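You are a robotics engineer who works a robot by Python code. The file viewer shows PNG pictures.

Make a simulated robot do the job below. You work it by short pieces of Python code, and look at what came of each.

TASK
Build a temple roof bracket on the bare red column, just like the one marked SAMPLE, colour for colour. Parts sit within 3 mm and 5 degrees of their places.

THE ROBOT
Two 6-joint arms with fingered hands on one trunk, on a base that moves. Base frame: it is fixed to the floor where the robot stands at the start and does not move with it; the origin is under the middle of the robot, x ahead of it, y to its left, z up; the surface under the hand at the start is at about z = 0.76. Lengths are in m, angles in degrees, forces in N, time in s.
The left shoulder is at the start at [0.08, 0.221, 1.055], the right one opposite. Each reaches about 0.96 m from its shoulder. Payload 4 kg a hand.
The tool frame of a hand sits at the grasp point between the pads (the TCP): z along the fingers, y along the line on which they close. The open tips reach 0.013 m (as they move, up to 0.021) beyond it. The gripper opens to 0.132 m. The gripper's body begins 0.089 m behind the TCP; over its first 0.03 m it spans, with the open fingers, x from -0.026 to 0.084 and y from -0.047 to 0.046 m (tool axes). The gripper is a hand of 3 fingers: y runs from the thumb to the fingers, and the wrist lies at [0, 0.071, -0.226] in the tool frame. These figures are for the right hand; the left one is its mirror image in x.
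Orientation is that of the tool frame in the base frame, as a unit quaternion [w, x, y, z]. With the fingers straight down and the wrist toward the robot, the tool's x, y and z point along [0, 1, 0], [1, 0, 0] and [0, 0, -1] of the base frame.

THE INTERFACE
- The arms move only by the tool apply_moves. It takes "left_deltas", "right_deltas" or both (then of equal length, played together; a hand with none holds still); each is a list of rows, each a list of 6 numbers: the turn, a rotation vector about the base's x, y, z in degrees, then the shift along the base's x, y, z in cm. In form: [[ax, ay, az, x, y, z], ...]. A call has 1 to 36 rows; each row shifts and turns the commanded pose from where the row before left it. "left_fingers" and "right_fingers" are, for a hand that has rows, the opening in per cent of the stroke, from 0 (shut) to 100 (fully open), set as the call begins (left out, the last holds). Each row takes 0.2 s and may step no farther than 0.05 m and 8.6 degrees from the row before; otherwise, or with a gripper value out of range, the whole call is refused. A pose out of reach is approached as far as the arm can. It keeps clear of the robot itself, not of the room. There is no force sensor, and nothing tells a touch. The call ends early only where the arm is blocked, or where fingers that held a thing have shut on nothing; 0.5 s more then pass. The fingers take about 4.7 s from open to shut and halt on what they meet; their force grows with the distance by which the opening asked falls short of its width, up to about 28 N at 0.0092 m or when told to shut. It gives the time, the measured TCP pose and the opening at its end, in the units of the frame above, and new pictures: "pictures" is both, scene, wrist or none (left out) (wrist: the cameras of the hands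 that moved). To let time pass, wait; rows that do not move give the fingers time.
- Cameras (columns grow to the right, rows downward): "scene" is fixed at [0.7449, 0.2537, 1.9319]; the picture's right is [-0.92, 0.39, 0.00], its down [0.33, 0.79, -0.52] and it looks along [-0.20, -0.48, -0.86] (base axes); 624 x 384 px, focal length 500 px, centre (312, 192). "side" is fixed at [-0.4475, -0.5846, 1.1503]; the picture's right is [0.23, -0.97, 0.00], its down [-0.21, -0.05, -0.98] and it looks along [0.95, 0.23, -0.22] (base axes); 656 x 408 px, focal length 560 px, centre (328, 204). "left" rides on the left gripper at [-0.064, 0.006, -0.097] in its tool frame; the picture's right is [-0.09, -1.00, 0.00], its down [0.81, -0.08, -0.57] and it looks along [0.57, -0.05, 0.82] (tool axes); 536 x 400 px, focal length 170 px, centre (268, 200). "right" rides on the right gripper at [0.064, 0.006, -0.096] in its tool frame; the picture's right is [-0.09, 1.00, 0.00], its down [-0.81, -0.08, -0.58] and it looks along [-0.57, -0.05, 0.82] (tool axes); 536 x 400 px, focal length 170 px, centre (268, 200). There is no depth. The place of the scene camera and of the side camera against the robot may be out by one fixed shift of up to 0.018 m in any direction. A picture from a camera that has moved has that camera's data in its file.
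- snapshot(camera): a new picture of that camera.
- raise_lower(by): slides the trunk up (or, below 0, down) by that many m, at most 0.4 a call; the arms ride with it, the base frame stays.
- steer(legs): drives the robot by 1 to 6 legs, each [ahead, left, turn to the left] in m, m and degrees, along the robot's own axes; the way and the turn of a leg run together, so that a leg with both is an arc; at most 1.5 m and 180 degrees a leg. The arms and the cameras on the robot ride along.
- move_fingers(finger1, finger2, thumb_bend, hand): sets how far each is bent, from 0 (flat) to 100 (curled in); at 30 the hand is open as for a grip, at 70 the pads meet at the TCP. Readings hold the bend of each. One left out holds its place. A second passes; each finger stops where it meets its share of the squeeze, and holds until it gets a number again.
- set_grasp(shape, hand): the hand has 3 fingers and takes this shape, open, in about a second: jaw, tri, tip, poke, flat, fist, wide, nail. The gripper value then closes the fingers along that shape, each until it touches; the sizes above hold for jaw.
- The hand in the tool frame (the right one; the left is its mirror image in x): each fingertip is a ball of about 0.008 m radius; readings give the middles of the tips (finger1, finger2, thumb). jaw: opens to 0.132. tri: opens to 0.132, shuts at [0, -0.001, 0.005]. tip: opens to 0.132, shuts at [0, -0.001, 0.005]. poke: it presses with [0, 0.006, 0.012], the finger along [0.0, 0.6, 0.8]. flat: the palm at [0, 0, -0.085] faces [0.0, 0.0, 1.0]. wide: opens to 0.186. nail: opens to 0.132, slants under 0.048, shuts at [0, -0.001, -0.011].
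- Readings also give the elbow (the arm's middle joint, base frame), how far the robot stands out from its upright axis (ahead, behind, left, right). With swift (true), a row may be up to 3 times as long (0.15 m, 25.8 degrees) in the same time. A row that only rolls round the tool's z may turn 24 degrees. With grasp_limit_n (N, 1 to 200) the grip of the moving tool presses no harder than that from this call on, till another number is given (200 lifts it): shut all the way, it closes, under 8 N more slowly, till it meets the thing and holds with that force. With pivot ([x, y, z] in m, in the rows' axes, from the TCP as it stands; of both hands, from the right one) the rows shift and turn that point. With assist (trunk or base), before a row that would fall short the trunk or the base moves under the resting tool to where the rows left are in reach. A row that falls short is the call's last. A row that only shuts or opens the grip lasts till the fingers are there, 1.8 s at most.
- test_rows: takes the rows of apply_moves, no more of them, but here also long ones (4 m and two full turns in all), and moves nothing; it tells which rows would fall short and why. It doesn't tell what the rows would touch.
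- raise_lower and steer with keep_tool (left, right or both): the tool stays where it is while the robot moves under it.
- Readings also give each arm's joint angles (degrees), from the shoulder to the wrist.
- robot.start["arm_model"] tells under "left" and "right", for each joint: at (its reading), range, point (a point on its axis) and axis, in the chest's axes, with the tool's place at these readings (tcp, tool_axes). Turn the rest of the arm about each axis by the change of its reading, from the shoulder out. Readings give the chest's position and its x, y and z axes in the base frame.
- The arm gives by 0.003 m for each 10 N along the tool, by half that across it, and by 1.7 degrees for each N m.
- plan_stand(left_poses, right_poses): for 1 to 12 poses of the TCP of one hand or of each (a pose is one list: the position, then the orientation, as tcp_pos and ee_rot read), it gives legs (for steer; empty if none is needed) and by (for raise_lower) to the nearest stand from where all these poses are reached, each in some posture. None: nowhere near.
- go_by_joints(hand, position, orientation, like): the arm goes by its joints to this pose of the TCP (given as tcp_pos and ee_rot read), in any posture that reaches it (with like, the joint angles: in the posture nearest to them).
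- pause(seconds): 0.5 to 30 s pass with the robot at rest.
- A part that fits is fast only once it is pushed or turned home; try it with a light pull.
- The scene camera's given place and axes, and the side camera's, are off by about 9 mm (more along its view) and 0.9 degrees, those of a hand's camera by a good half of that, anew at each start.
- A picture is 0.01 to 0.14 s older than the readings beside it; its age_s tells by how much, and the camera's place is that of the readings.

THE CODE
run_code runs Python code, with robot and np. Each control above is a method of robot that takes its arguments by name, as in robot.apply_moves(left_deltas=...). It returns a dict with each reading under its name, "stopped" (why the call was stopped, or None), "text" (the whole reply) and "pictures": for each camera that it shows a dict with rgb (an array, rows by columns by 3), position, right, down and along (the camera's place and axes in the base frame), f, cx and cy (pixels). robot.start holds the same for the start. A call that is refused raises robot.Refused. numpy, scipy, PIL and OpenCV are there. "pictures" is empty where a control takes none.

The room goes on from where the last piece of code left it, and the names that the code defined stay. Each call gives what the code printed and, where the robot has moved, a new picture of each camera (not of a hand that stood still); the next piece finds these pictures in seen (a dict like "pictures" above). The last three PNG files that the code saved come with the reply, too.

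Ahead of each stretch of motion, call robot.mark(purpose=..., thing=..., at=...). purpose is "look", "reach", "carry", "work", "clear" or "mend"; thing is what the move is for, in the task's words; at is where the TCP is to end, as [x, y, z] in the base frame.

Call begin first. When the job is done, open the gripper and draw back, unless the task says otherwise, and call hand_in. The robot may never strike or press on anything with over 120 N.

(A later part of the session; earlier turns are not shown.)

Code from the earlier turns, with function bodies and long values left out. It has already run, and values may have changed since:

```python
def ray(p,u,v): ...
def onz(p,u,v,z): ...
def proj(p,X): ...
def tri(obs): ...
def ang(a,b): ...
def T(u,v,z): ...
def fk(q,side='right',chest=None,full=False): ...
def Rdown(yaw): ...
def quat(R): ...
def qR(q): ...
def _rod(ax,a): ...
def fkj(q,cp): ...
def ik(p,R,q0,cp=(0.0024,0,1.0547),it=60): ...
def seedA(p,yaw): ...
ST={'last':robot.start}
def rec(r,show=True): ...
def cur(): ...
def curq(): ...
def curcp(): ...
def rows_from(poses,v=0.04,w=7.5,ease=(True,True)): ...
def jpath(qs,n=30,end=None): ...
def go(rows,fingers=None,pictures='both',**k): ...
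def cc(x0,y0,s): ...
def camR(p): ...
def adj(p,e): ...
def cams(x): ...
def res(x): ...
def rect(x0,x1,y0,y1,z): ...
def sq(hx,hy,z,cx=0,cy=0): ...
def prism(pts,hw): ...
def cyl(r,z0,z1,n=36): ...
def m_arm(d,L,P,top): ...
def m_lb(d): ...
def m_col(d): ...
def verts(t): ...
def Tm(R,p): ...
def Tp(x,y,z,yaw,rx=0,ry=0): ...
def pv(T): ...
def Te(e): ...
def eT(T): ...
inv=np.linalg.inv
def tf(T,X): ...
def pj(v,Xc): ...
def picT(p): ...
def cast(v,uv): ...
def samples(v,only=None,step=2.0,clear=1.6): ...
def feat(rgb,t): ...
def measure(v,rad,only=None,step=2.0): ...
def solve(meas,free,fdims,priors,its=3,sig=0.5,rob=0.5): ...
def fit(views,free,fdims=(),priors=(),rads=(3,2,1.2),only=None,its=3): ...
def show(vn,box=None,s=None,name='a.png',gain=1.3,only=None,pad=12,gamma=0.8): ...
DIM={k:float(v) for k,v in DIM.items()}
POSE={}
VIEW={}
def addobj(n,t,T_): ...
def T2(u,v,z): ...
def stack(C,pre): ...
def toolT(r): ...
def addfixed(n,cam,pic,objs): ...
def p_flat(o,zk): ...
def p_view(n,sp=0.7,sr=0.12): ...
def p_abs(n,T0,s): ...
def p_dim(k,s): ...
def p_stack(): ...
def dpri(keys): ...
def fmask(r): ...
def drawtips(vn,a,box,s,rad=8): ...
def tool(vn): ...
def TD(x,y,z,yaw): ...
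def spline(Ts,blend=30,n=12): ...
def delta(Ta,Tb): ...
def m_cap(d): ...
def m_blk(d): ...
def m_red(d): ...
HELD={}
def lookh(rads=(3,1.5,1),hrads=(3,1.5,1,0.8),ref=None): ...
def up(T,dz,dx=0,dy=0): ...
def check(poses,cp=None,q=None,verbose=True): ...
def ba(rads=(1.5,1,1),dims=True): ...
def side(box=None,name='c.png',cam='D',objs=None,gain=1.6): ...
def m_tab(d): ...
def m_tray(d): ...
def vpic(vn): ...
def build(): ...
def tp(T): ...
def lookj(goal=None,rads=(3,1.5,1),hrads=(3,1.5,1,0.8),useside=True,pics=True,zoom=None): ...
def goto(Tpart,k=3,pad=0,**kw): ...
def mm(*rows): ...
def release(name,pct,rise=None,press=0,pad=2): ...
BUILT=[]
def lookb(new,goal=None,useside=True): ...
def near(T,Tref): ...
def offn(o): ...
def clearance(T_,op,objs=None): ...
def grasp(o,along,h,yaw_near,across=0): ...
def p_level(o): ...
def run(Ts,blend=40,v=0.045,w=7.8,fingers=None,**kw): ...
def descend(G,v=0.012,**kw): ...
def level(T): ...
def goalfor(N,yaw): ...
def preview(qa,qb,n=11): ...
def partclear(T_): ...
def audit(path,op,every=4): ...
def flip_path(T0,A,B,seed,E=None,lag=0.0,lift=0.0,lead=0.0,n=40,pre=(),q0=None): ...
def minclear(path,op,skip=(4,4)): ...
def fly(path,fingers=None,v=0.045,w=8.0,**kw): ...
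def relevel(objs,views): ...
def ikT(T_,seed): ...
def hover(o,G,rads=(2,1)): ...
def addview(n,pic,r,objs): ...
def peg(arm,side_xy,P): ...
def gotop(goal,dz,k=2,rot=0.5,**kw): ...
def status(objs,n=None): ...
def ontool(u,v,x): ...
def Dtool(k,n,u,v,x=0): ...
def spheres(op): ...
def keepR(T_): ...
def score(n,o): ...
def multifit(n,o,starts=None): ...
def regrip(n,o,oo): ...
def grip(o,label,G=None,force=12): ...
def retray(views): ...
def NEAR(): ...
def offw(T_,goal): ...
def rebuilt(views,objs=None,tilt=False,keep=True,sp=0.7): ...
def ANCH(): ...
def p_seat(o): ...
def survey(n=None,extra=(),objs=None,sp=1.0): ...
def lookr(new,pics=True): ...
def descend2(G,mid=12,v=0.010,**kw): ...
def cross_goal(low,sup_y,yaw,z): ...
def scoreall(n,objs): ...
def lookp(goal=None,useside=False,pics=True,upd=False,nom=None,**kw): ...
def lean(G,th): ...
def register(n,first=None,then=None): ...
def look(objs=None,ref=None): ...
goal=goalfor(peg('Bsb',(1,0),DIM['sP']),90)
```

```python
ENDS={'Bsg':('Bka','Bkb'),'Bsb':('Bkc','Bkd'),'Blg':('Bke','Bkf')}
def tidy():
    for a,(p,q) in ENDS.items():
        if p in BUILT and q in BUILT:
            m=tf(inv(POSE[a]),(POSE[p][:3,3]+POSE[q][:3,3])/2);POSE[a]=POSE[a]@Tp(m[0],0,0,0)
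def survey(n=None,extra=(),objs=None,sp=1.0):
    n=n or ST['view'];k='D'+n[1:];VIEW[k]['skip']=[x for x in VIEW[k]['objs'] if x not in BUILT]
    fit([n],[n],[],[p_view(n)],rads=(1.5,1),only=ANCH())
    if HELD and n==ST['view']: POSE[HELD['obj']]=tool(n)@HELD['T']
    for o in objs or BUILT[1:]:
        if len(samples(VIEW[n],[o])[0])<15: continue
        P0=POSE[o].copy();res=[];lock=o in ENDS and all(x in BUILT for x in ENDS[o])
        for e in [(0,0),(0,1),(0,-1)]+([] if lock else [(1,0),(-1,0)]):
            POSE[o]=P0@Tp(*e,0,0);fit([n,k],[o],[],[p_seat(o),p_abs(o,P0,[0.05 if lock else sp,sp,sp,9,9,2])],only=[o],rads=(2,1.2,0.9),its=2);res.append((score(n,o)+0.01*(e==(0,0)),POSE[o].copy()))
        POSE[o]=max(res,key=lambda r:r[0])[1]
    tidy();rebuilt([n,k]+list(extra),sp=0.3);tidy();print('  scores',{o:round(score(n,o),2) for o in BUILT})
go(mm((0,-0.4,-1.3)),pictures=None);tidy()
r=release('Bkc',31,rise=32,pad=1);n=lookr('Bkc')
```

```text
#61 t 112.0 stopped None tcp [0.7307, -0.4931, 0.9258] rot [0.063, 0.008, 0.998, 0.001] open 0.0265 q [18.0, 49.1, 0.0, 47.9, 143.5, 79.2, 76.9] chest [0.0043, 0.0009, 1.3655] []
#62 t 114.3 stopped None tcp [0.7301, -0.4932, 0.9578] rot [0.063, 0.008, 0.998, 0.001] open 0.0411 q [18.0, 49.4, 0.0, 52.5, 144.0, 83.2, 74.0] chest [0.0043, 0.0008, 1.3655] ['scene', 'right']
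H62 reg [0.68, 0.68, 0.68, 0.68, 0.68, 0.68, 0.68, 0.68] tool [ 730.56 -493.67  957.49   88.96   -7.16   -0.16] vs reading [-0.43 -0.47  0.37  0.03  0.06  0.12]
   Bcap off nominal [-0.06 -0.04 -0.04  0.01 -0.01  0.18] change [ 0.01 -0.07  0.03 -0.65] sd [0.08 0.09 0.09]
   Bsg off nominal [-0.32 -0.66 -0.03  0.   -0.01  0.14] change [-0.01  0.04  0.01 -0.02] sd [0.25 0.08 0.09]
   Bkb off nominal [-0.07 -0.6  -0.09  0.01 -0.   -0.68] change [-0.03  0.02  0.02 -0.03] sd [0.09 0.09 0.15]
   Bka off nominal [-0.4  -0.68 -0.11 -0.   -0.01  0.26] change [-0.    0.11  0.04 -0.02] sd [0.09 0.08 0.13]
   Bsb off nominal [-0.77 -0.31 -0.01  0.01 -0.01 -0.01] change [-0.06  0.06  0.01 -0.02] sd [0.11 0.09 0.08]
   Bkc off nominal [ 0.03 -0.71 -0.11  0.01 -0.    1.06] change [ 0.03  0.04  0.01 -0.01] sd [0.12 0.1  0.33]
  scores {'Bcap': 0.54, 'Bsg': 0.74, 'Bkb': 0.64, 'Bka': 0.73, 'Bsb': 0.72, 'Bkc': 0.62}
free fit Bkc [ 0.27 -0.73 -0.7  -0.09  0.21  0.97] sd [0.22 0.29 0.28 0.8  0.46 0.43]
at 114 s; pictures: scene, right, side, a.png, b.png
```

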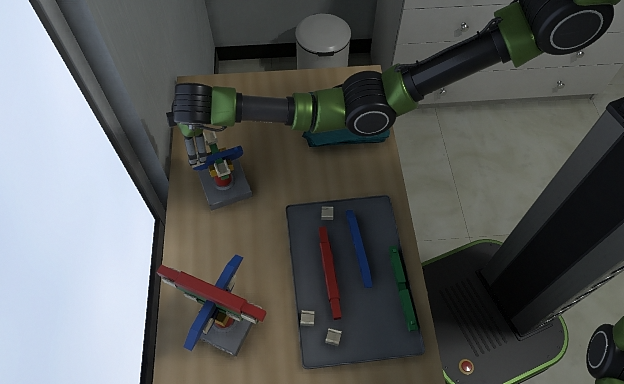

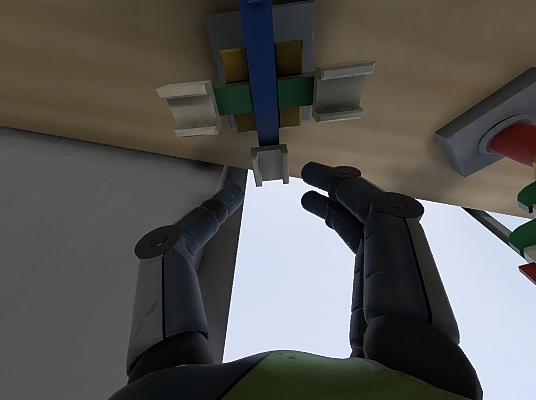

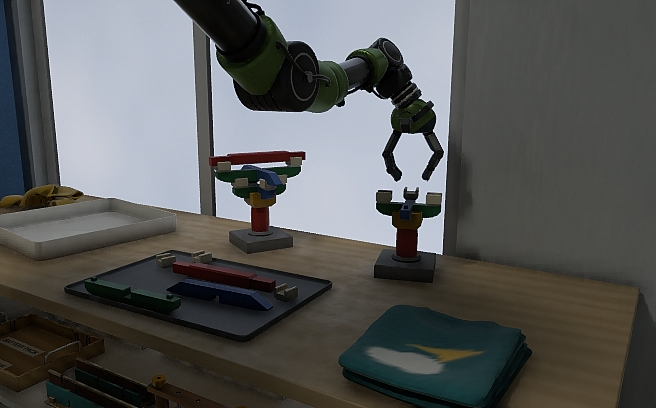

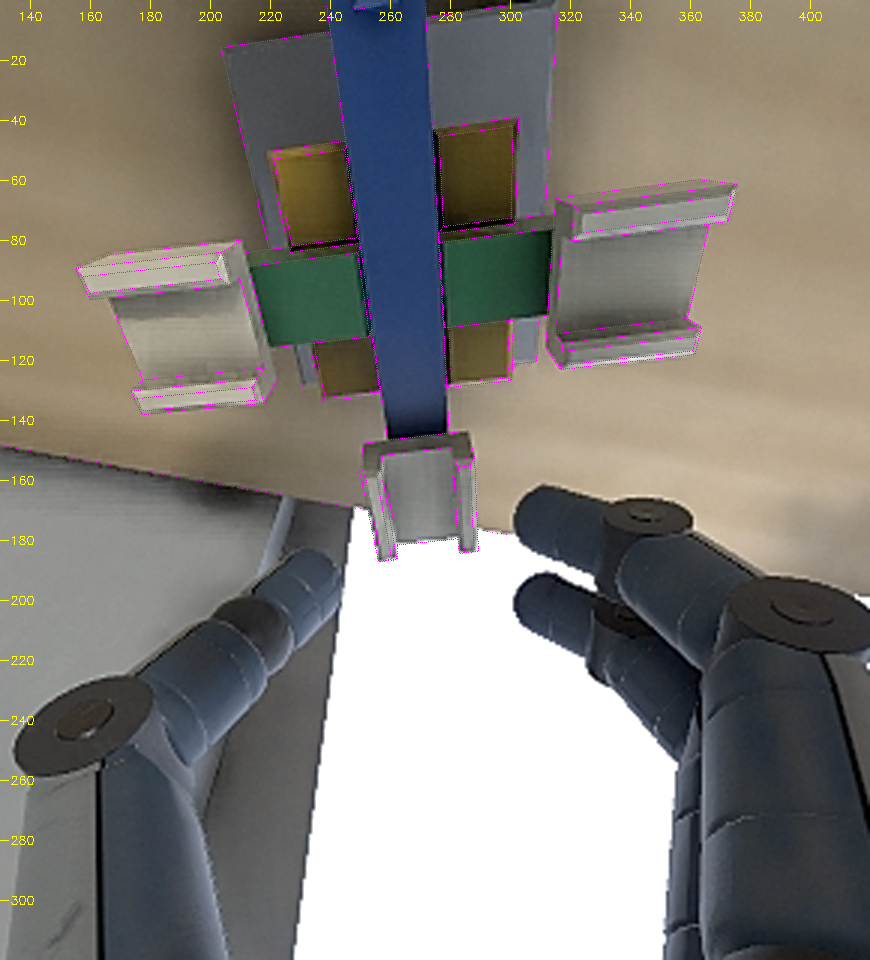

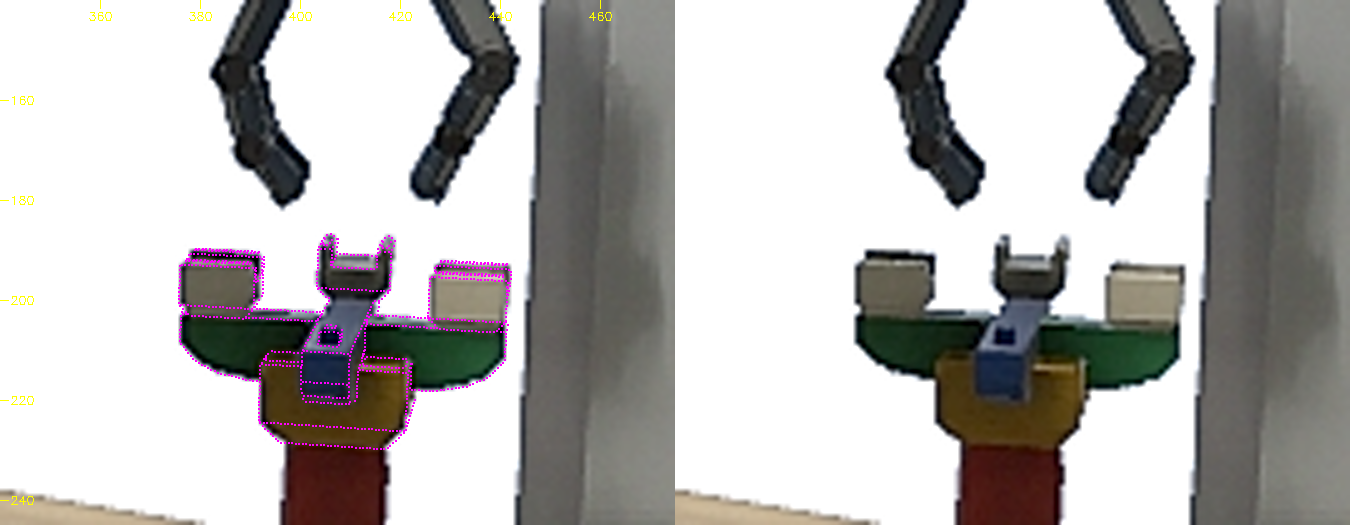

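```python
G=lean(grasp('k3',0,15.5,65),-7)@Tp(0,-0.4,0,0);print(clearance(G,35))
robot.mark(purpose='reach',thing='cream bearing block',at=list(G[:3,3]/1000))
T0=tool(ST['view']);W=[T0,up(T0,14,-105,80)@Tp(0,0,0,3),lean(up(G,62,10,-8),-3)@Tp(0,0,0,-5),up(G,21)]
b=minclear(spline(W,40),38,(0,0));assert b[0][1][0]>4
r=run(W,blend=40,fingers=26.5);G=hover('k3',G)
```

```text
{'k3': (2.7, 'f1'), 'red': (3.9, 'f2'), 'tray': (6.2, 'th'), 'tab': (10.2, 'f1'), 'lb': (34.9, 'f1')}
[('k3', (9.9, 'f1')), ('red', (16.1, 'f2')), ('Bka', (18.4, 'f1')), ('Bkc', (18.9, 'f1')), ('tray', (22.2, 'th'))] []
bad 0 of 56 min [  1.   0.  51. 135.  83.  69.] max [ 18.  50. 108. 144. 110. 104.] end [  1.   0. 102. 138. 110. 104.]
11 every row is in reach
#63 t 117.4 stopped None tcp [0.4586, -0.2997, 0.8057] rot [0.06, 0.215, 0.975, -0.013] open 0.0363 q [0.6, 0.1, 0.0, 102.8, 138.4, 110.1, 104.6] chest [0.003, 0.0005, 1.365] ['scene', 'right']
H63 reg [0.75, 0.45, 0.75, 0.75, 0.46, 0.75, 0.42, 0.75] tool [ 456.51 -300.65  805.46   65.11   -7.04   -0.  ] vs reading [ 1.52 -1.74  0.05  0.03 -0.01  0.01]
part update [-0.22  0.15  0.06 -0.    0.   -0.03]
tool in grasp frame [  1.47  -1.76 -20.69   0.    -0.04   0.08] [[0.0123, 0.0258, 0.0057], [-0.0123, 0.0261, 0.0045], [0.0, -0.0271, 0.0038]]
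at 117 s; pictures: scene, right, side, a.png
```

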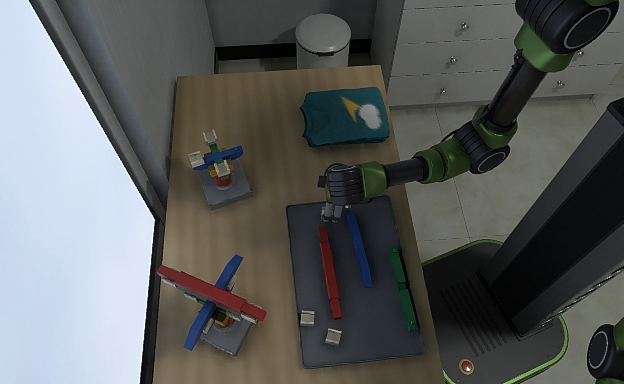

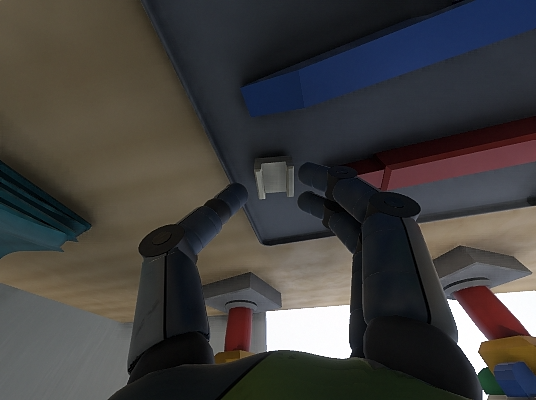

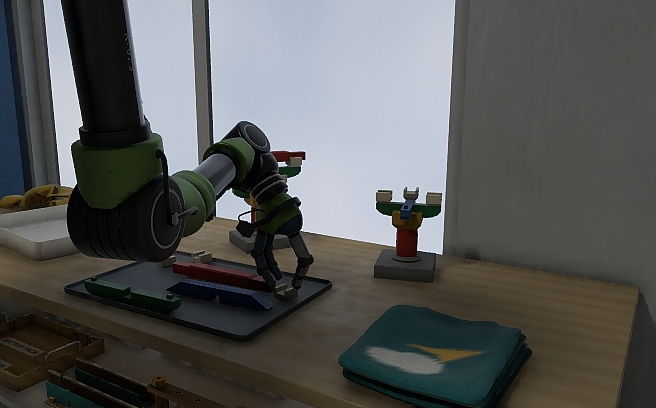

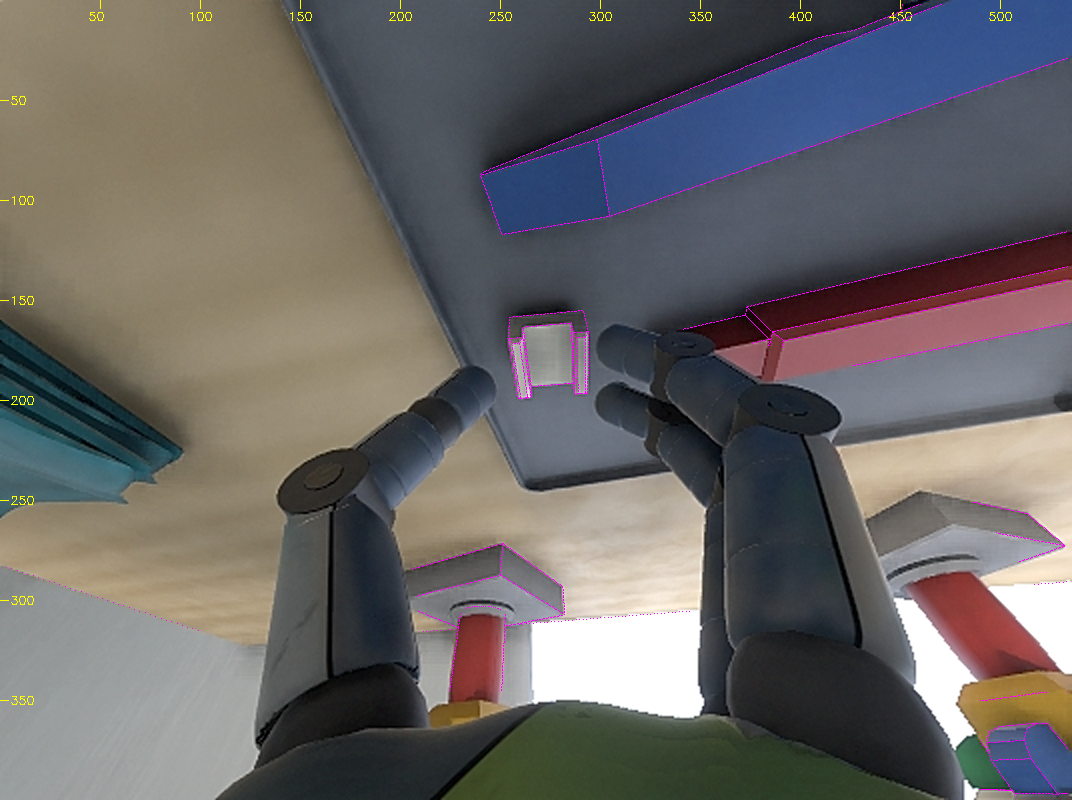

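```python
def settle_aim(G,hover_dz,cap=2.0,k=0.7):
    """a long move ends a little off and the next move takes part of that back by itself"""
    e=tool(ST['view'])[:3,3]-G[:3,3]-[0,0,hover_dz];b=k*e;m=np.linalg.norm(b)
    if m>cap: b*=cap/m
    return up(G,b[2]+0.4,b[0],b[1])
r=descend2(settle_aim(G,21));n=look();e=eT(inv(G)@tool(n));print(e)
assert np.abs(e[:3]).max()<3.5
G2=keepR(G);G2[2,3]=tool(n)[2,3]
n=grip('k3','cream bearing block',G2 if np.abs(e[:2]).max()>1.1 else None,force=9)
```

```text
#64 t 118.6 stopped None tcp [0.4629, -0.303, 0.7845] rot [0.06, 0.215, 0.975, -0.013] open 0.0363 q [0.9, 0.7, 0.0, 98.9, 139.1, 107.4, 106.7] chest [0.003, 0.0005, 1.365] ['scene', 'right']
H64 reg [0.75, 0.75, 0.75, 0.75, 0.44, 0.75, 0.44, 0.75] tool [ 461.75 -302.4   785.68   65.1    -7.05   -0.03] vs reading [ 1.14  0.06 -1.33  0.   -0.01  0.03]
[-1.5688 -1.151  -0.386  -0.0177 -0.0475  0.099 ]
#65 t 119.5 stopped None tcp [0.4622, -0.2996, 0.7847] rot [0.06, 0.215, 0.975, -0.013] open 0.0281 q [0.6, 0.5, 0.0, 99.0, 139.2, 107.5, 107.0] chest [0.003, 0.0005, 1.365] ['scene', 'right']
[[0.0122, 0.0214, 0.0054], [-0.0119, 0.0207, 0.0048], [-0.0004, -0.0228, 0.0038]]
H65 reg [0.73, 0.73, 0.73, 0.73, 0.42, 0.73, 0.42, 0.73] tool [ 460.98 -300.13  785.19   65.1    -7.07   -0.02] vs reading [ 0.82 -0.99 -0.59  0.01 -0.03  0.03]
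scores [0.73, 0.73, 0.73, 0.46, 0.73, 0.73, 0.52]
moved [-1.18 -0.65  0.3   0.11  0.48  1.38] sd [0.33 0.24 0.37 0.66 0.43 0.39] {('H65', 'k3@65'): (137, 0.14)} tcp in part [ 0.3  0.9 19.9]
at 119 s; pictures: scene, right, side, a.png
```

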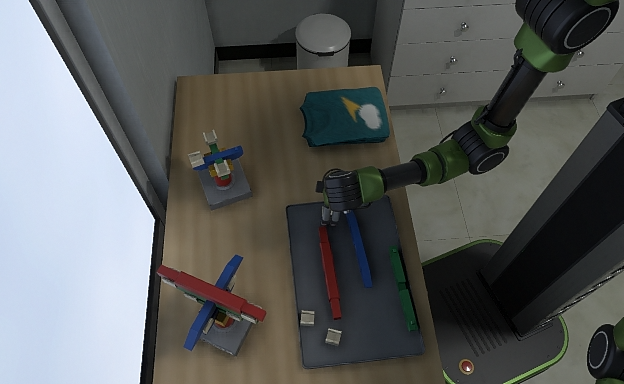

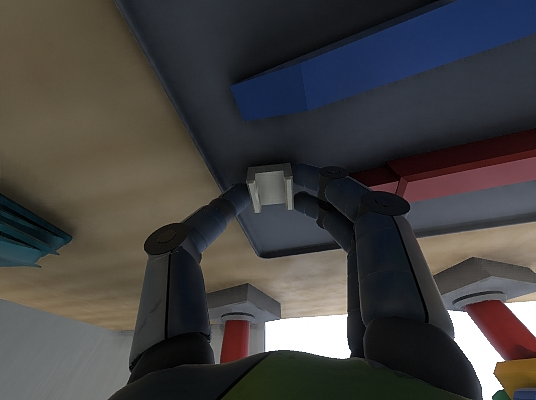

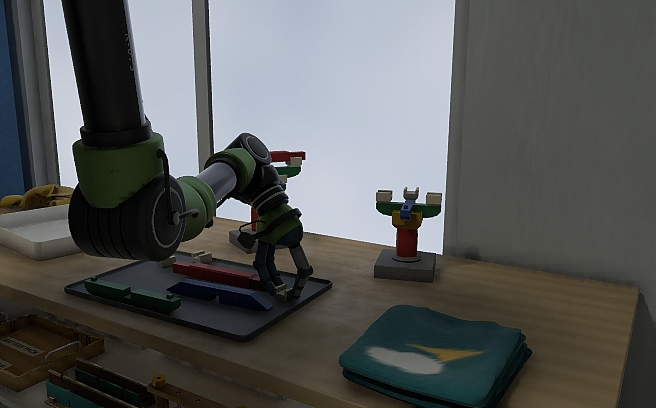

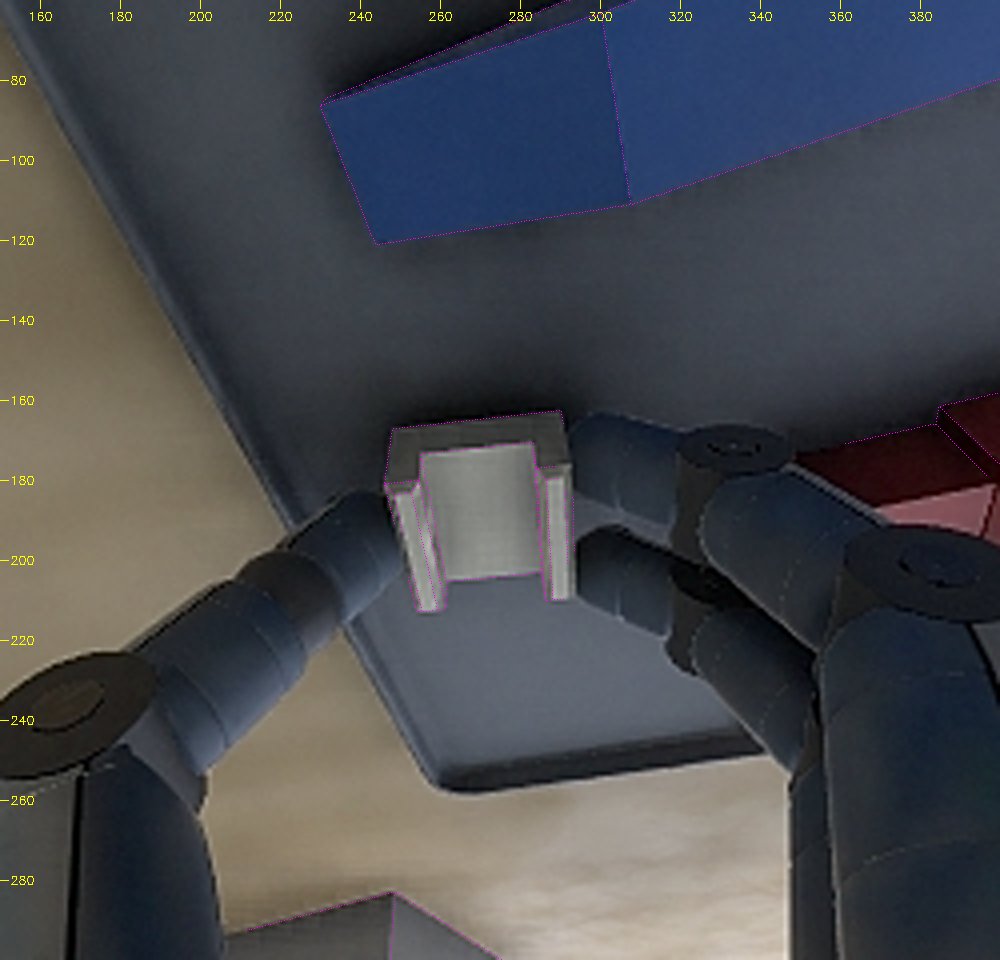

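```python
goal=goalfor(peg('Bsb',(-1,0),DIM['sP']),90);G=goal@inv(HELD['T']);print(tp(G))
robot.mark(purpose='carry',thing='cream bearing block',at=list(G[:3,3]/1000))
T0=tool(ST['view']);W=[T0,up(T0,45)@Tp(0,0,0,-2),up(G,52,-12,12),up(G,15)]
b=minclear(spline(W,28),28,(11,6));assert b[0][1][0]>8
r=run(W,blend=28);n=lookp(goal,useside=True,upd=True)
goal=goalfor(peg('Bsb',(-1,0),DIM['sP']),90);print(offw(POSE[HELD['obj']],goal))
```

```text
[ 630.12 -491.82  925.07   87.88   -7.55    0.08]
[('Bsb', (18.5, 'part')), ('red', (20.0, 'f2')), ('tray', (23.2, 'part')), ('Bka', (24.6, 'f2')), ('tab', (32.8, 'f1'))] []
bad 0 of 56 min [  0.   0.  81. 137.  91.  64.] max [ 21.  32. 106. 145. 112. 107.] end [ 21.  32.  81. 145.  91.  66.]
10 every row is in reach
#66 t 122.0 stopped None tcp [0.6331, -0.492, 0.939] rot [0.065, 0.02, 0.998, -0.001] open 0.0266 q [20.9, 32.0, 0.0, 80.8, 144.8, 90.9, 66.5] chest [0.0034, 0.0002, 1.3647] ['scene', 'right']
slip in hand [ 0.04  0.5   0.14 -1.26  0.01 -0.39] sd [0.31 0.29 0.34 0.78 0.46 0.45] 
H66 reg [0.68, 0.68, 0.68, 0.68, 0.68, 0.68, 0.68, 0.68] tool [ 633.91 -493.27  940.33   87.81   -7.43    0.07] vs reading [-1.02 -1.24 -1.2   0.09  0.02 -0.12]
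   Bcap off nominal [-0.01  0.01 -0.    0.01 -0.   -0.32] change [ 0.05  0.05  0.04 -0.5 ] sd [0.2  0.19 0.42]
   Bsg off nominal [-0.3  -0.61 -0.01  0.01 -0.01  0.47] change [0.02 0.03 0.02 0.33] sd [0.24 0.26 0.75]
   Bkb off nominal [-0.16 -0.61 -0.01  0.01 -0.    0.25] change [0.04 0.   0.01 0.14] sd [0.17 0.21 0.81]
   Bka off nominal [-0.41 -0.69 -0.03  0.01 -0.01  0.71] change [-0.01 -0.01  0.08  0.45] sd [0.26 0.3  1.29]
   Bsb off nominal [-0.01 -0.23 -0.03  0.01 -0.01 -0.06] change [ 0.02  0.03  0.01 -0.01] sd [0.16 0.14 0.13]
   Bkc off nominal [-0.18 -0.65 -0.04  0.01 -0.    0.89] change [ 0.02  0.02  0.01 -0.04] sd [0.22 0.16 0.6 ]
  scores {'Bcap': 0.7, 'Bsg': 0.42, 'Bkb': 0.82, 'Bka': 0.0, 'Bsb': 0.56, 'Bkc': 0.64}
part - goal (base axes) [ 3.82 -0.85 15.36 -1.25  0.14 -0.46] score 0.68
part - goal, with side  [ 4.02 -0.88 15.13 -1.37 -0.   -0.33] (26, 0.14)
[ 3.26 -1.01 15.15 -1.37 -0.   -0.28]
at 122 s; pictures: scene, right, side, a.png, b.png
```

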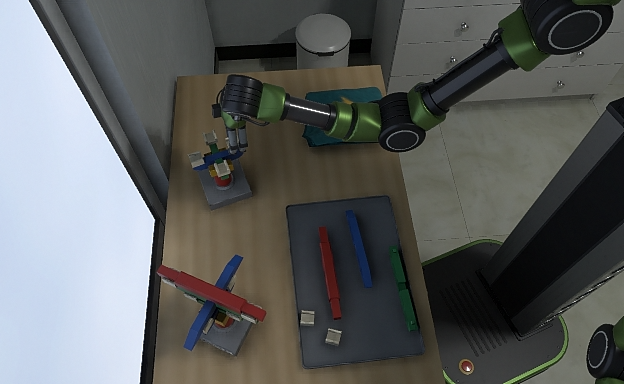

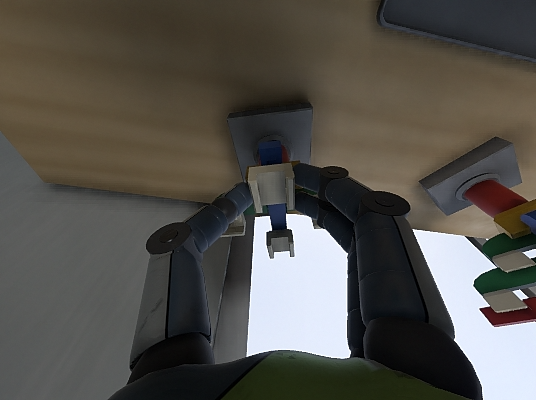

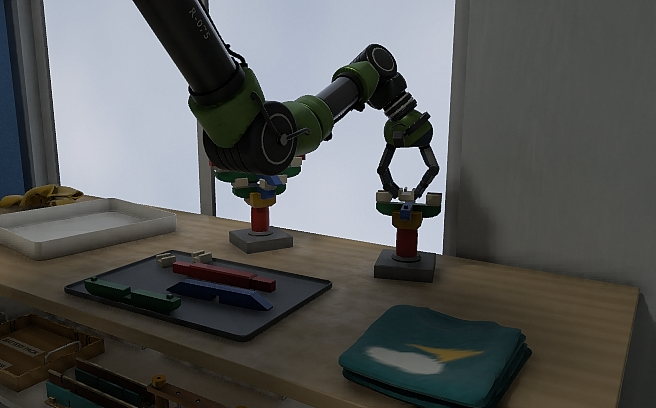

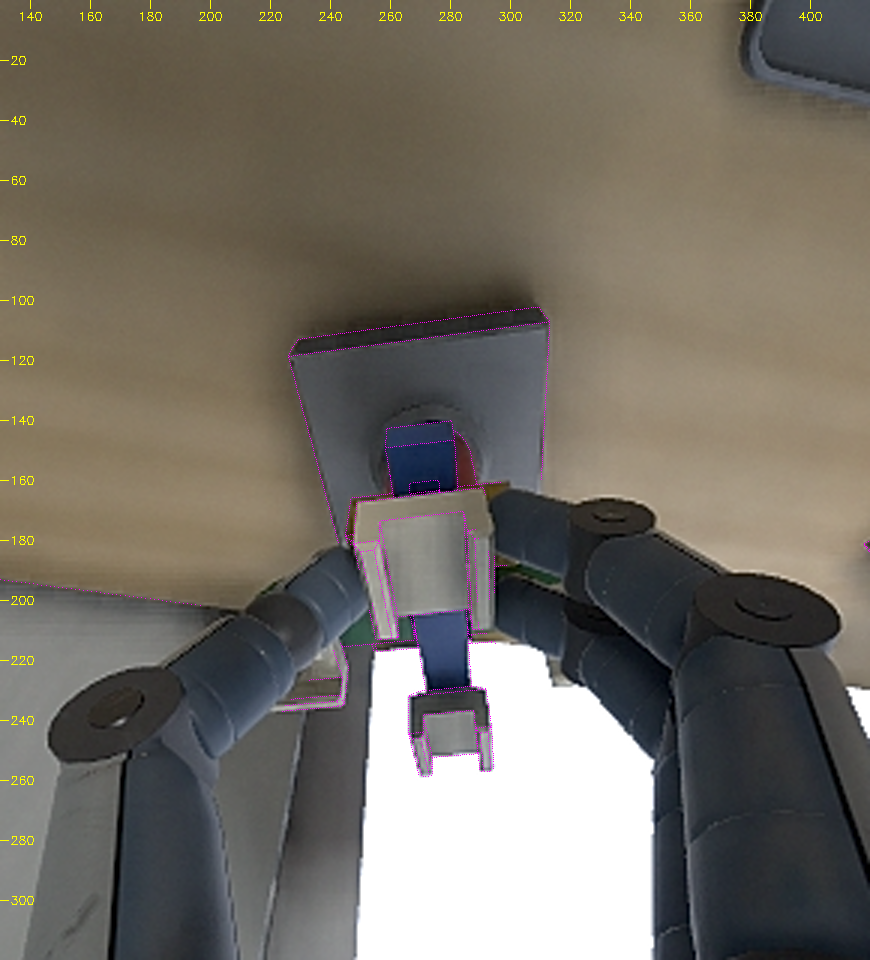

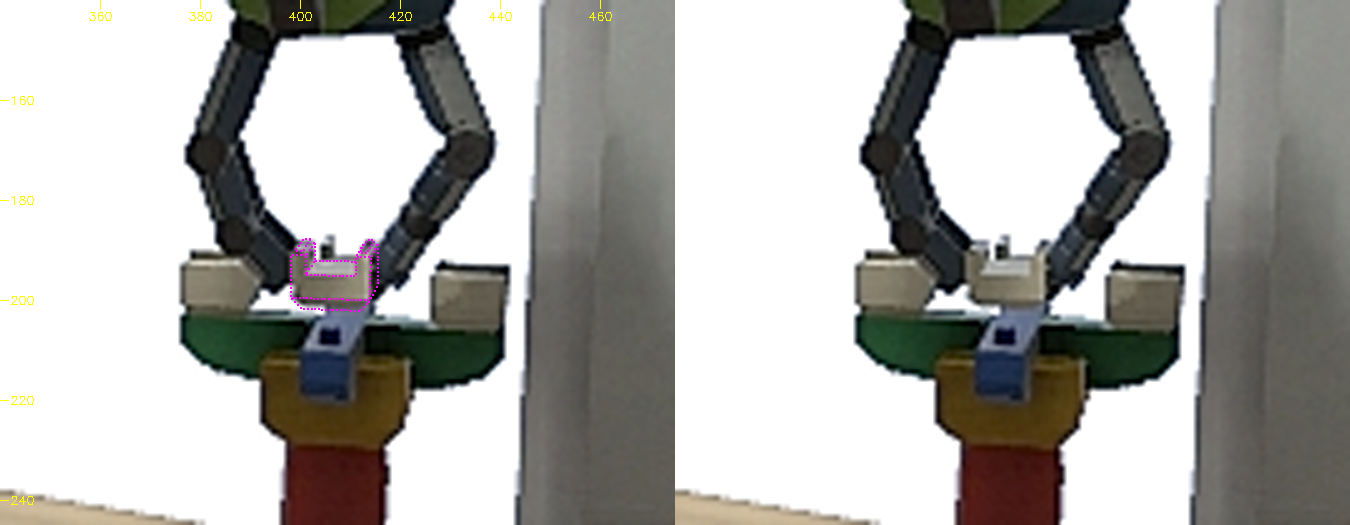

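```python
r=go(mm((-1.4,0.3,-2),(-1.1,0.2,-2.6),(0,0,-1.7)));n=lookp(goal,useside=True,pics=False)
```

```text
#67 t 123.6 stopped None tcp [0.6296, -0.491, 0.9333] rot [0.066, 0.02, 0.998, -0.002] open 0.0266 q [20.9, 30.9, 0.0, 81.7, 144.7, 90.6, 66.7] chest [0.0034, 0.0001, 1.3647] ['scene', 'right']
slip in hand [-0.2   0.05  0.25  0.18  0.14 -0.26] sd [0.28 0.24 0.31 0.65 0.43 0.35] 
H67 reg [0.71, 0.71, 0.71, 0.71, 0.71, 0.71, 0.71, 0.71] tool [ 628.84 -491.29  934.31   87.75   -7.55    0.17] vs reading [ 0.61 -0.32 -1.1   0.08  0.02 -0.07]
part - goal (base axes) [-2.    0.92  9.42 -1.29  0.02 -0.59] score 0.74
part - goal, with side  [-1.86  0.9   9.23 -1.34 -0.06 -0.48] (30, 0.22)
at 124 s; pictures: scene, right, side
```

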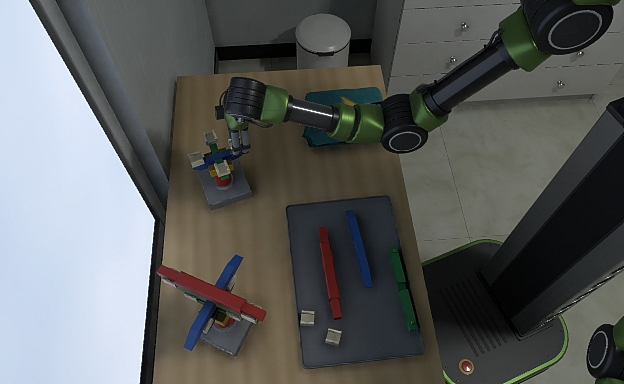

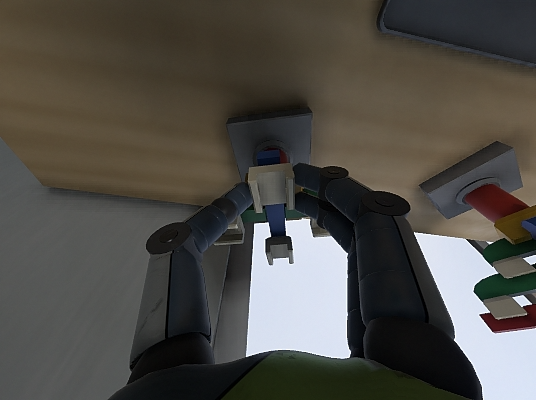

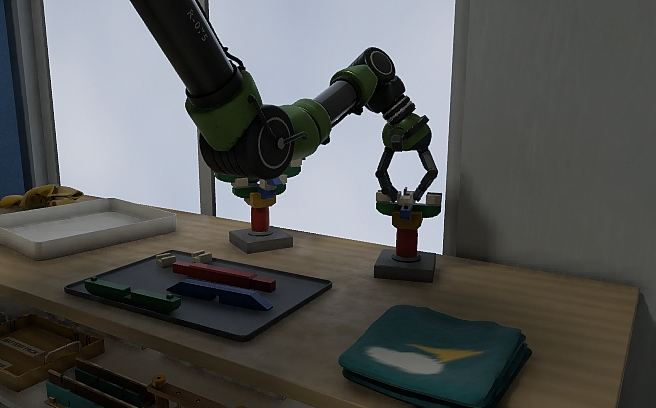

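```python
def trim(goal,gr=0.55,gt=1.0):
    e=(goal[:3,3]-POSE[HELD['obj']][:3,3])[:2];u=tool(ST['view'])[:2,3]-[80,-221];u/=np.linalg.norm(u);t=np.array([-u[1],u[0]])
    d=gr*(e@u)*u+gt*(e@t)*t;print('trim',d.round(2));return d
d=trim(goal);r=go(mm((d[0],d[1],-0.6),(0,0,-1.0)));n=lookp(goal,useside=True,pics=False)
```

```text
trim [ 1.03 -0.49]
#68 t 124.2 stopped None tcp [0.6286, -0.4917, 0.9315] rot [0.066, 0.02, 0.998, -0.001] open 0.0266 q [20.9, 30.9, 0.0, 81.2, 144.7, 90.2, 66.9] chest [0.0034, 0.0001, 1.3647] ['scene', 'right']
slip in hand [-0.11  0.02  0.13  0.06  0.08  0.04] sd [0.27 0.24 0.31 0.64 0.42 0.36] 
H68 reg [0.71, 0.71, 0.71, 0.71, 0.71, 0.71, 0.71, 0.71] tool [ 629.57 -492.1   932.26   87.76   -7.52    0.16] vs reading [-1.08 -0.36 -0.62  0.18  0.05 -0.08]
part - goal (base axes) [-1.26  0.12  7.33 -1.26  0.05 -0.43] score 0.73
part - goal, with side  [-1.15  0.11  7.2  -1.29 -0.   -0.47] (26, 0.22)
at 124 s; pictures: scene, side
```

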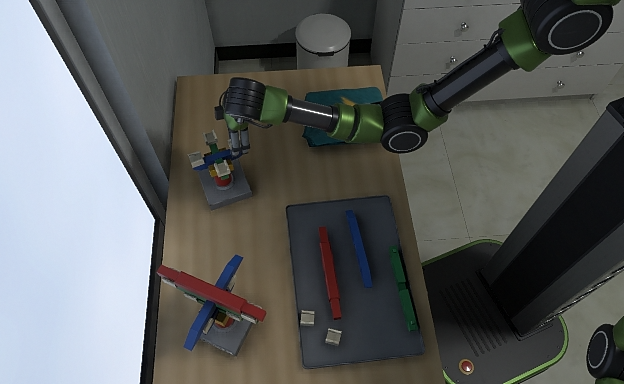

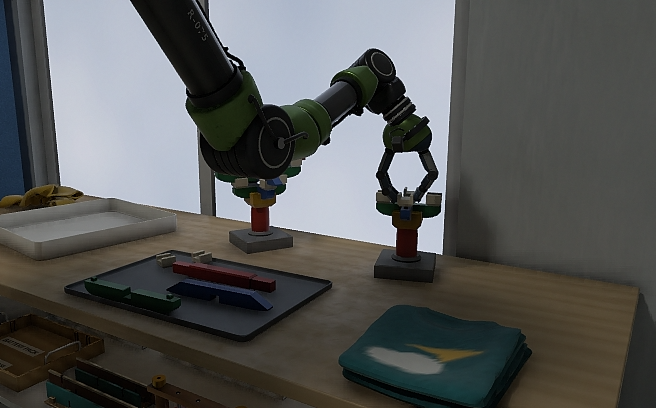

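```python
r=go(mm((0.85,-0.15,-0.2),(0,0,-0.9),(0,0,-1.4)));n=lookp(goal,useside=True,pics=False);status(['Bsb','Bkc'])
```

```text
#69 t 125.2 stopped None tcp [0.6308, -0.4913, 0.9288] rot [0.066, 0.02, 0.998, -0.002] open 0.0266 q [20.9, 31.0, 0.0, 80.8, 144.7, 89.9, 67.2] chest [0.0034, 0.0002, 1.3647] ['scene', 'right']
slip in hand [-0.05  0.04  0.08  0.06 -0.02  0.1 ] sd [0.27 0.26 0.31 0.67 0.43 0.39] 
H69 reg [0.7, 0.7, 0.7, 0.7, 0.7, 0.7, 0.7, 0.7] tool [ 630.59 -492.07  929.77   87.78   -7.55    0.16] vs reading [ 0.05 -0.78 -0.99  0.07  0.02 -0.09]
part - goal (base axes) [-0.17  0.17  4.79 -1.23 -0.05 -0.36] score 0.72
part - goal, with side  [ 0.04  0.14  4.51 -1.32 -0.17 -0.36] (28, 0.13)
   Bsb moved [-0.16 -0.16 -0.96  0.02  0.76 -0.03]
   Bkc moved [ 1.49 -0.06 -0.89  0.02  0.34  0.  ]
at 125 s; pictures: scene, side
```

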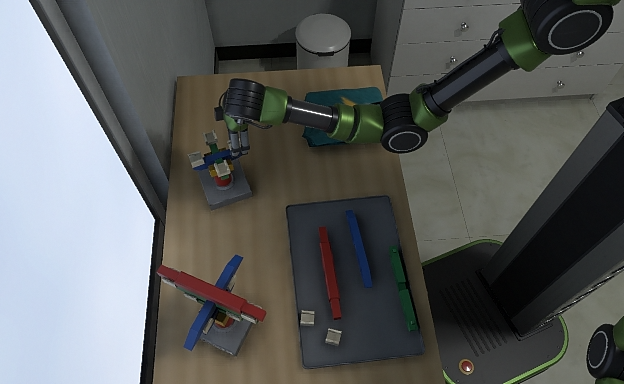

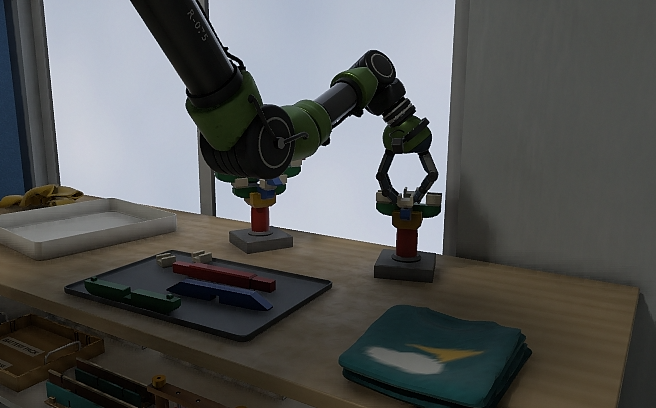

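```python
r=go(mm((0.1,0,-1.3),(0,0,-1.5),(0,0,-1.2)));n=lookp(goal,useside=True,nom='Bkd')
```

```text
#70 t 126.0 stopped None tcp [0.6301, -0.4907, 0.926] rot [0.066, 0.02, 0.998, -0.002] open 0.0266 q [20.8, 30.8, 0.0, 80.4, 144.7, 89.5, 67.5] chest [0.0034, 0.0001, 1.3647] ['scene', 'right']
slip in hand [-0.21 -0.06  0.25 -0.08  0.18 -0.1 ] sd [0.27 0.25 0.3  0.65 0.41 0.35] 
H70 reg [0.7, 0.7, 0.7, 0.7, 0.7, 0.7, 0.7, 0.7] tool [ 630.91 -491.49  926.28   87.78   -7.5     0.17] vs reading [-0.87 -0.76 -0.17  0.08  0.07 -0.1 ]
part - goal (base axes) [ 0.13  0.66  1.29 -1.41  0.06 -0.46] score 0.75
part - goal, with side  [ 0.16  0.66  1.24 -1.41  0.03 -0.45] (27, 0.16)
part - nominal [ 0.15  0.48  1.21 -1.41  0.02 -0.51]
at 126 s; pictures: scene, right, side, a.png, b.png
```

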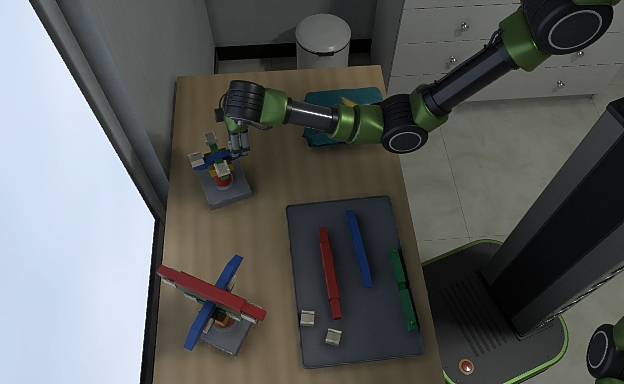

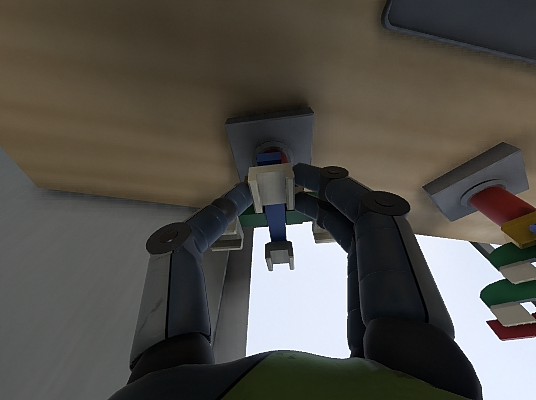

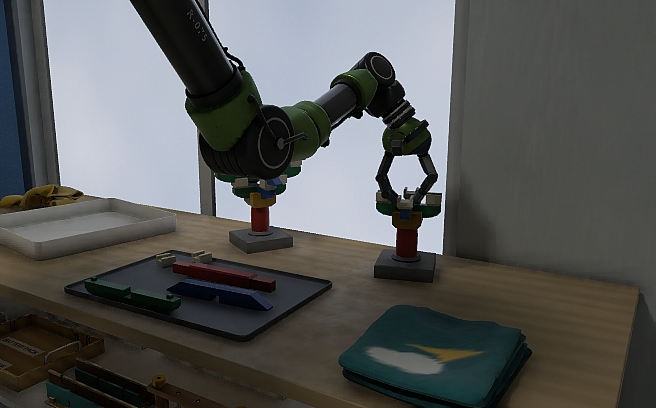

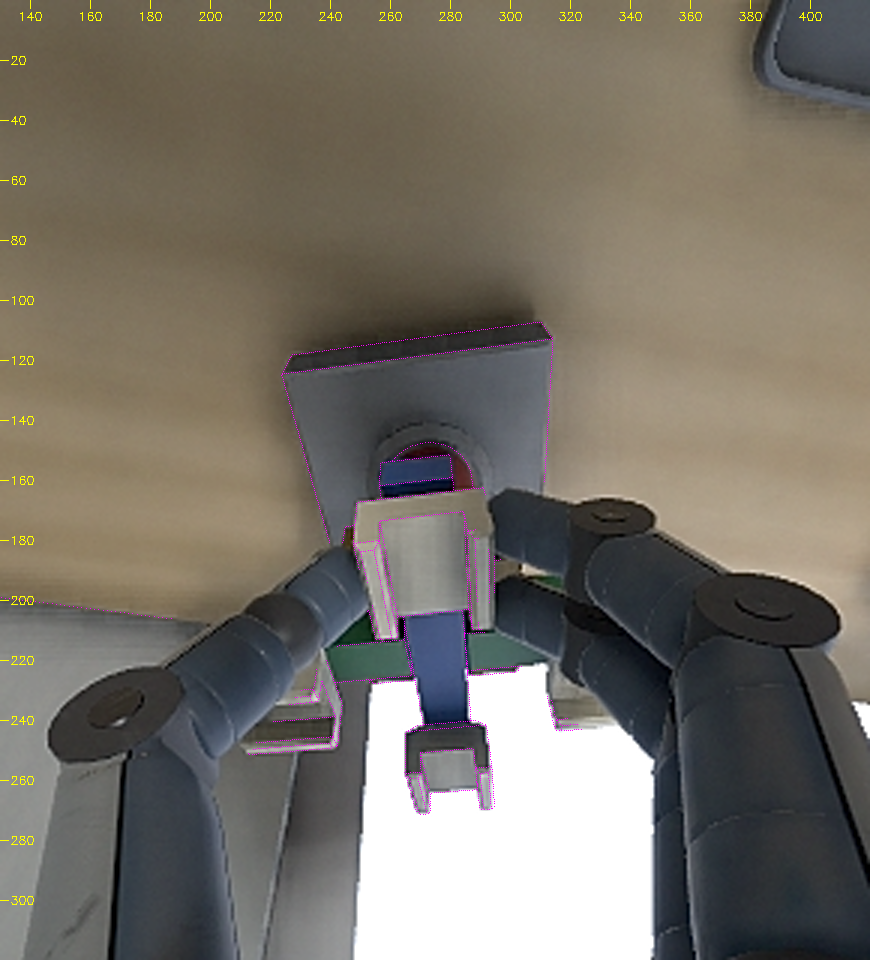

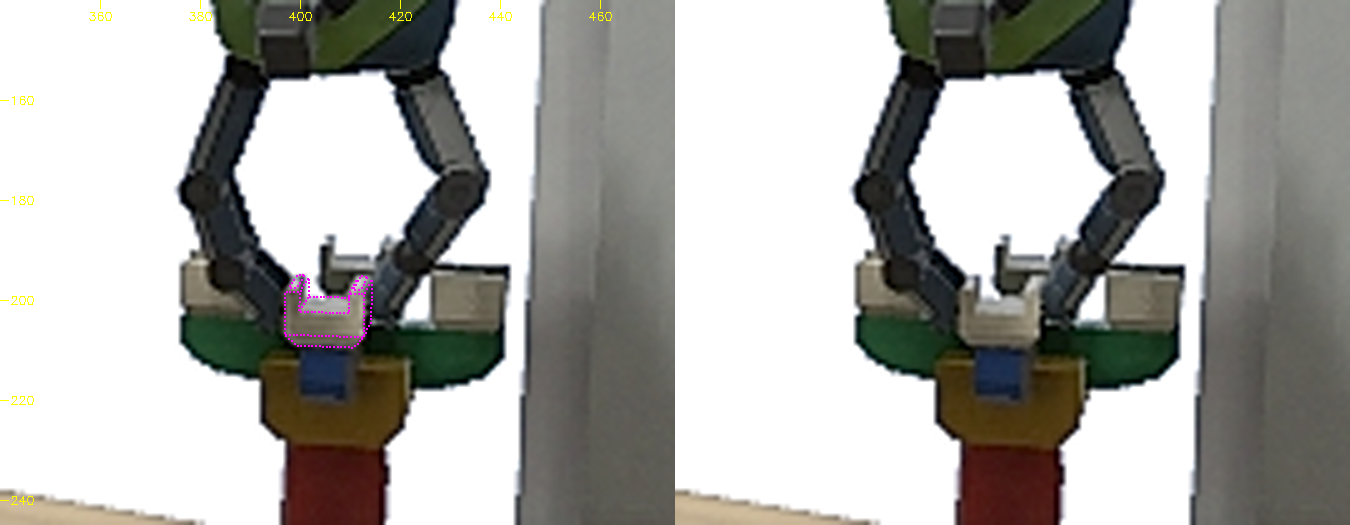

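```python
go(mm((-0.2,-0.5,-0.8)),pictures=None)
r=release('Bkd',31,rise=32,pad=1);n=lookr('Bkd')
for al in (-35,-25,25,35):
    G=grasp('lg',al,18,165);Gp=near(stack(POSE['col'],'B')['Blg'][1],Tp(0,0,0,90))@inv(POSE['lg'])@G
    print(al,clearance(G,26),ikT(G,[-35,-12,115,148,77,54]));print('    ',tp(Gp),clearance(Gp,15),clearance(Gp,30),ikT(Gp,[28,38,64,19,-67,150]))
```

```text
#71 t 126.5 stopped None tcp [0.6317, -0.492, 0.9233] rot [0.065, 0.02, 0.998, -0.001] open 0.0266 q [20.9, 30.9, 0.0, 80.0, 144.7, 89.3, 67.6] chest [0.0034, 0.0002, 1.3647] []
#72 t 128.7 stopped None tcp [0.6308, -0.4913, 0.9564] rot [0.066, 0.015, 0.998, -0.002] open 0.041 q [20.9, 32.2, 0.0, 83.4, 144.8, 92.8, 64.6] chest [0.0034, 0.0002, 1.3647] ['scene', 'right']
H72 reg [0.71, 0.71, 0.71, 0.71, 0.71, 0.71, 0.71, 0.71] tool [ 630.82 -491.35  956.22   88.23   -7.5     0.16] vs reading [ 0.01 -0.05  0.18  0.05  0.07  0.03]
   Bcap off nominal [ 0.02  0.02 -0.01  0.01 -0.    0.  ] change [ 0.02  0.01 -0.01  0.32] sd [0.16 0.16 0.3 ]
   Bsg off nominal [-0.23 -0.57 -0.02  0.   -0.01 -0.  ] change [-0.02  0.02 -0.   -0.03] sd [0.25 0.17 0.3 ]
   Bkb off nominal [-0.19 -0.51 -0.03  0.01 -0.   -0.09] change [-0.03 -0.02 -0.   -0.09] sd [0.17 0.2  0.8 ]
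   Bka off nominal [-0.47 -0.62 -0.03  0.01 -0.01  1.17] change [-0.06  0.08  0.01  0.46] sd [0.24 0.29 1.14]
   Bsb off nominal [ 0.31 -0.24  0.01  0.01 -0.   -0.15] change [-0.03 -0.05 -0.06 -0.05] sd [0.16 0.14 0.18]
   Bkc off nominal [ 0.11 -0.59 -0.07  0.01 -0.    1.05] change [-0.01 -0.03 -0.01  0.05] sd [0.21 0.15 0.6 ]
   Bkd off nominal [ 0.55  0.02 -0.05  0.01 -0.    0.08] change [-0.03 -0.04 -0.02  0.05] sd [0.14 0.12 0.34]
  scores {'Bcap': 0.63, 'Bsg': 0.85, 'Bkb': 0.79, 'Bka': 0.45, 'Bsb': 0.62, 'Bkc': 0.67, 'Bkd': 0.62}
free fit Bkd [ 0.56  0.04 -0.19  0.06  0.26  0.08] sd [0.21 0.3  0.28 0.8  0.47 0.41]
-35 {'tray': (1.4, 'f1'), 'lg': (4.6, 'th'), 'tab': (14.2, 'f1'), 'lb': (28.8, 'th'), 'red': (100.6, 'th')} (array([-36., -17., 116., 149.,  74.,  53.]), True)
     [ 680.18 -527.94  942.01  179.36    0.01   -0.01] {'Bkb': (1.0, 'f1'), 'Bkd': (13.2, 'f2'), 'Bsg': (19.8, 'f1'), 'Bkc': (20.0, 'th'), 'Bsb': (26.9, 'f2')} {'Bkb': (5.2, 'f1'), 'Bkd': (8.3, 'f2'), 'Bkc': (15.8, 'th'), 'Bsg': (24.4, 'f1'), 'Bsb': (26.9, 'f2')} (array([ 30.,  40.,  66.,  19., -72., 150.]), True)
-25 {'tray': (1.4, 'f1'), 'lg': (4.6, 'th'), 'tab': (14.2, 'f1'), 'lb': (28.5, 'th'), 'red': (100.6, 'th')} (array([-37., -16., 115., 148.,  75.,  54.]), True)
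     [ 680.29 -517.94  942.01  179.36    0.01   -0.01] {'Bkb': (1.0, 'f1'), 'Bkd': (12.5, 'f2'), 'Bkc': (14.6, 'th'), 'Bsg': (21.4, 'f1'), 'Bsb': (24.3, 'f2')} {'Bkb': (5.2, 'f1'), 'Bkd': (7.1, 'f2'), 'Bkc': (9.0, 'th'), 'Bsb': (24.3, 'f2'), 'Bsg': (25.1, 'f1')} (array([ 29.,  40.,  68.,  19., -72., 151.]), True)
25 {'tray': (1.4, 'f1'), 'lg': (4.6, 'th'), 'tab': (14.2, 'f1'), 'lb': (45.6, 'th'), 'red': (102.3, 'th')} (array([-43.,  -9., 110., 146.,  78.,  58.]), True)
     [ 680.85 -467.95  942.01  179.36    0.01   -0.01] {'Bka': (1.0, 'f2'), 'Bkd': (12.6, 'f1'), 'Bkc': (14.9, 'th'), 'Bsg': (21.0, 'f2'), 'Bsb': (24.3, 'f1')} {'Bka': (5.2, 'f2'), 'Bkd': (7.1, 'f1'), 'Bkc': (9.7, 'th'), 'Bsb': (24.3, 'f1'), 'Bsg': (24.8, 'f2')} (array([ 25.,  36.,  75.,  16., -74., 156.]), True)
35 {'tray': (1.4, 'f1'), 'lg': (4.6, 'th'), 'tab': (14.2, 'f1'), 'lb': (53.3, 'th'), 'red': (104.3, 'th')} (array([-44.,  -8., 108., 146.,  79.,  59.]), True)
     [ 680.96 -457.95  942.01  179.36    0.01   -0.01] {'Bka': (1.0, 'f2'), 'Bkd': (13.2, 'f1'), 'Bsg': (19.8, 'f2'), 'Bkc': (20.9, 'th'), 'Bsb': (27.0, 'f1')} {'Bka': (5.0, 'f2'), 'Bkd': (8.3, 'f1'), 'Bkc': (16.9, 'th'), 'Bsg': (24.4, 'f2'), 'Bsb': (27.0, 'f1')} (array([ 24.,  35.,  76.,  15., -74., 157.]), True)
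at 129 s; pictures: scene, right, side, a.png, b.png
```

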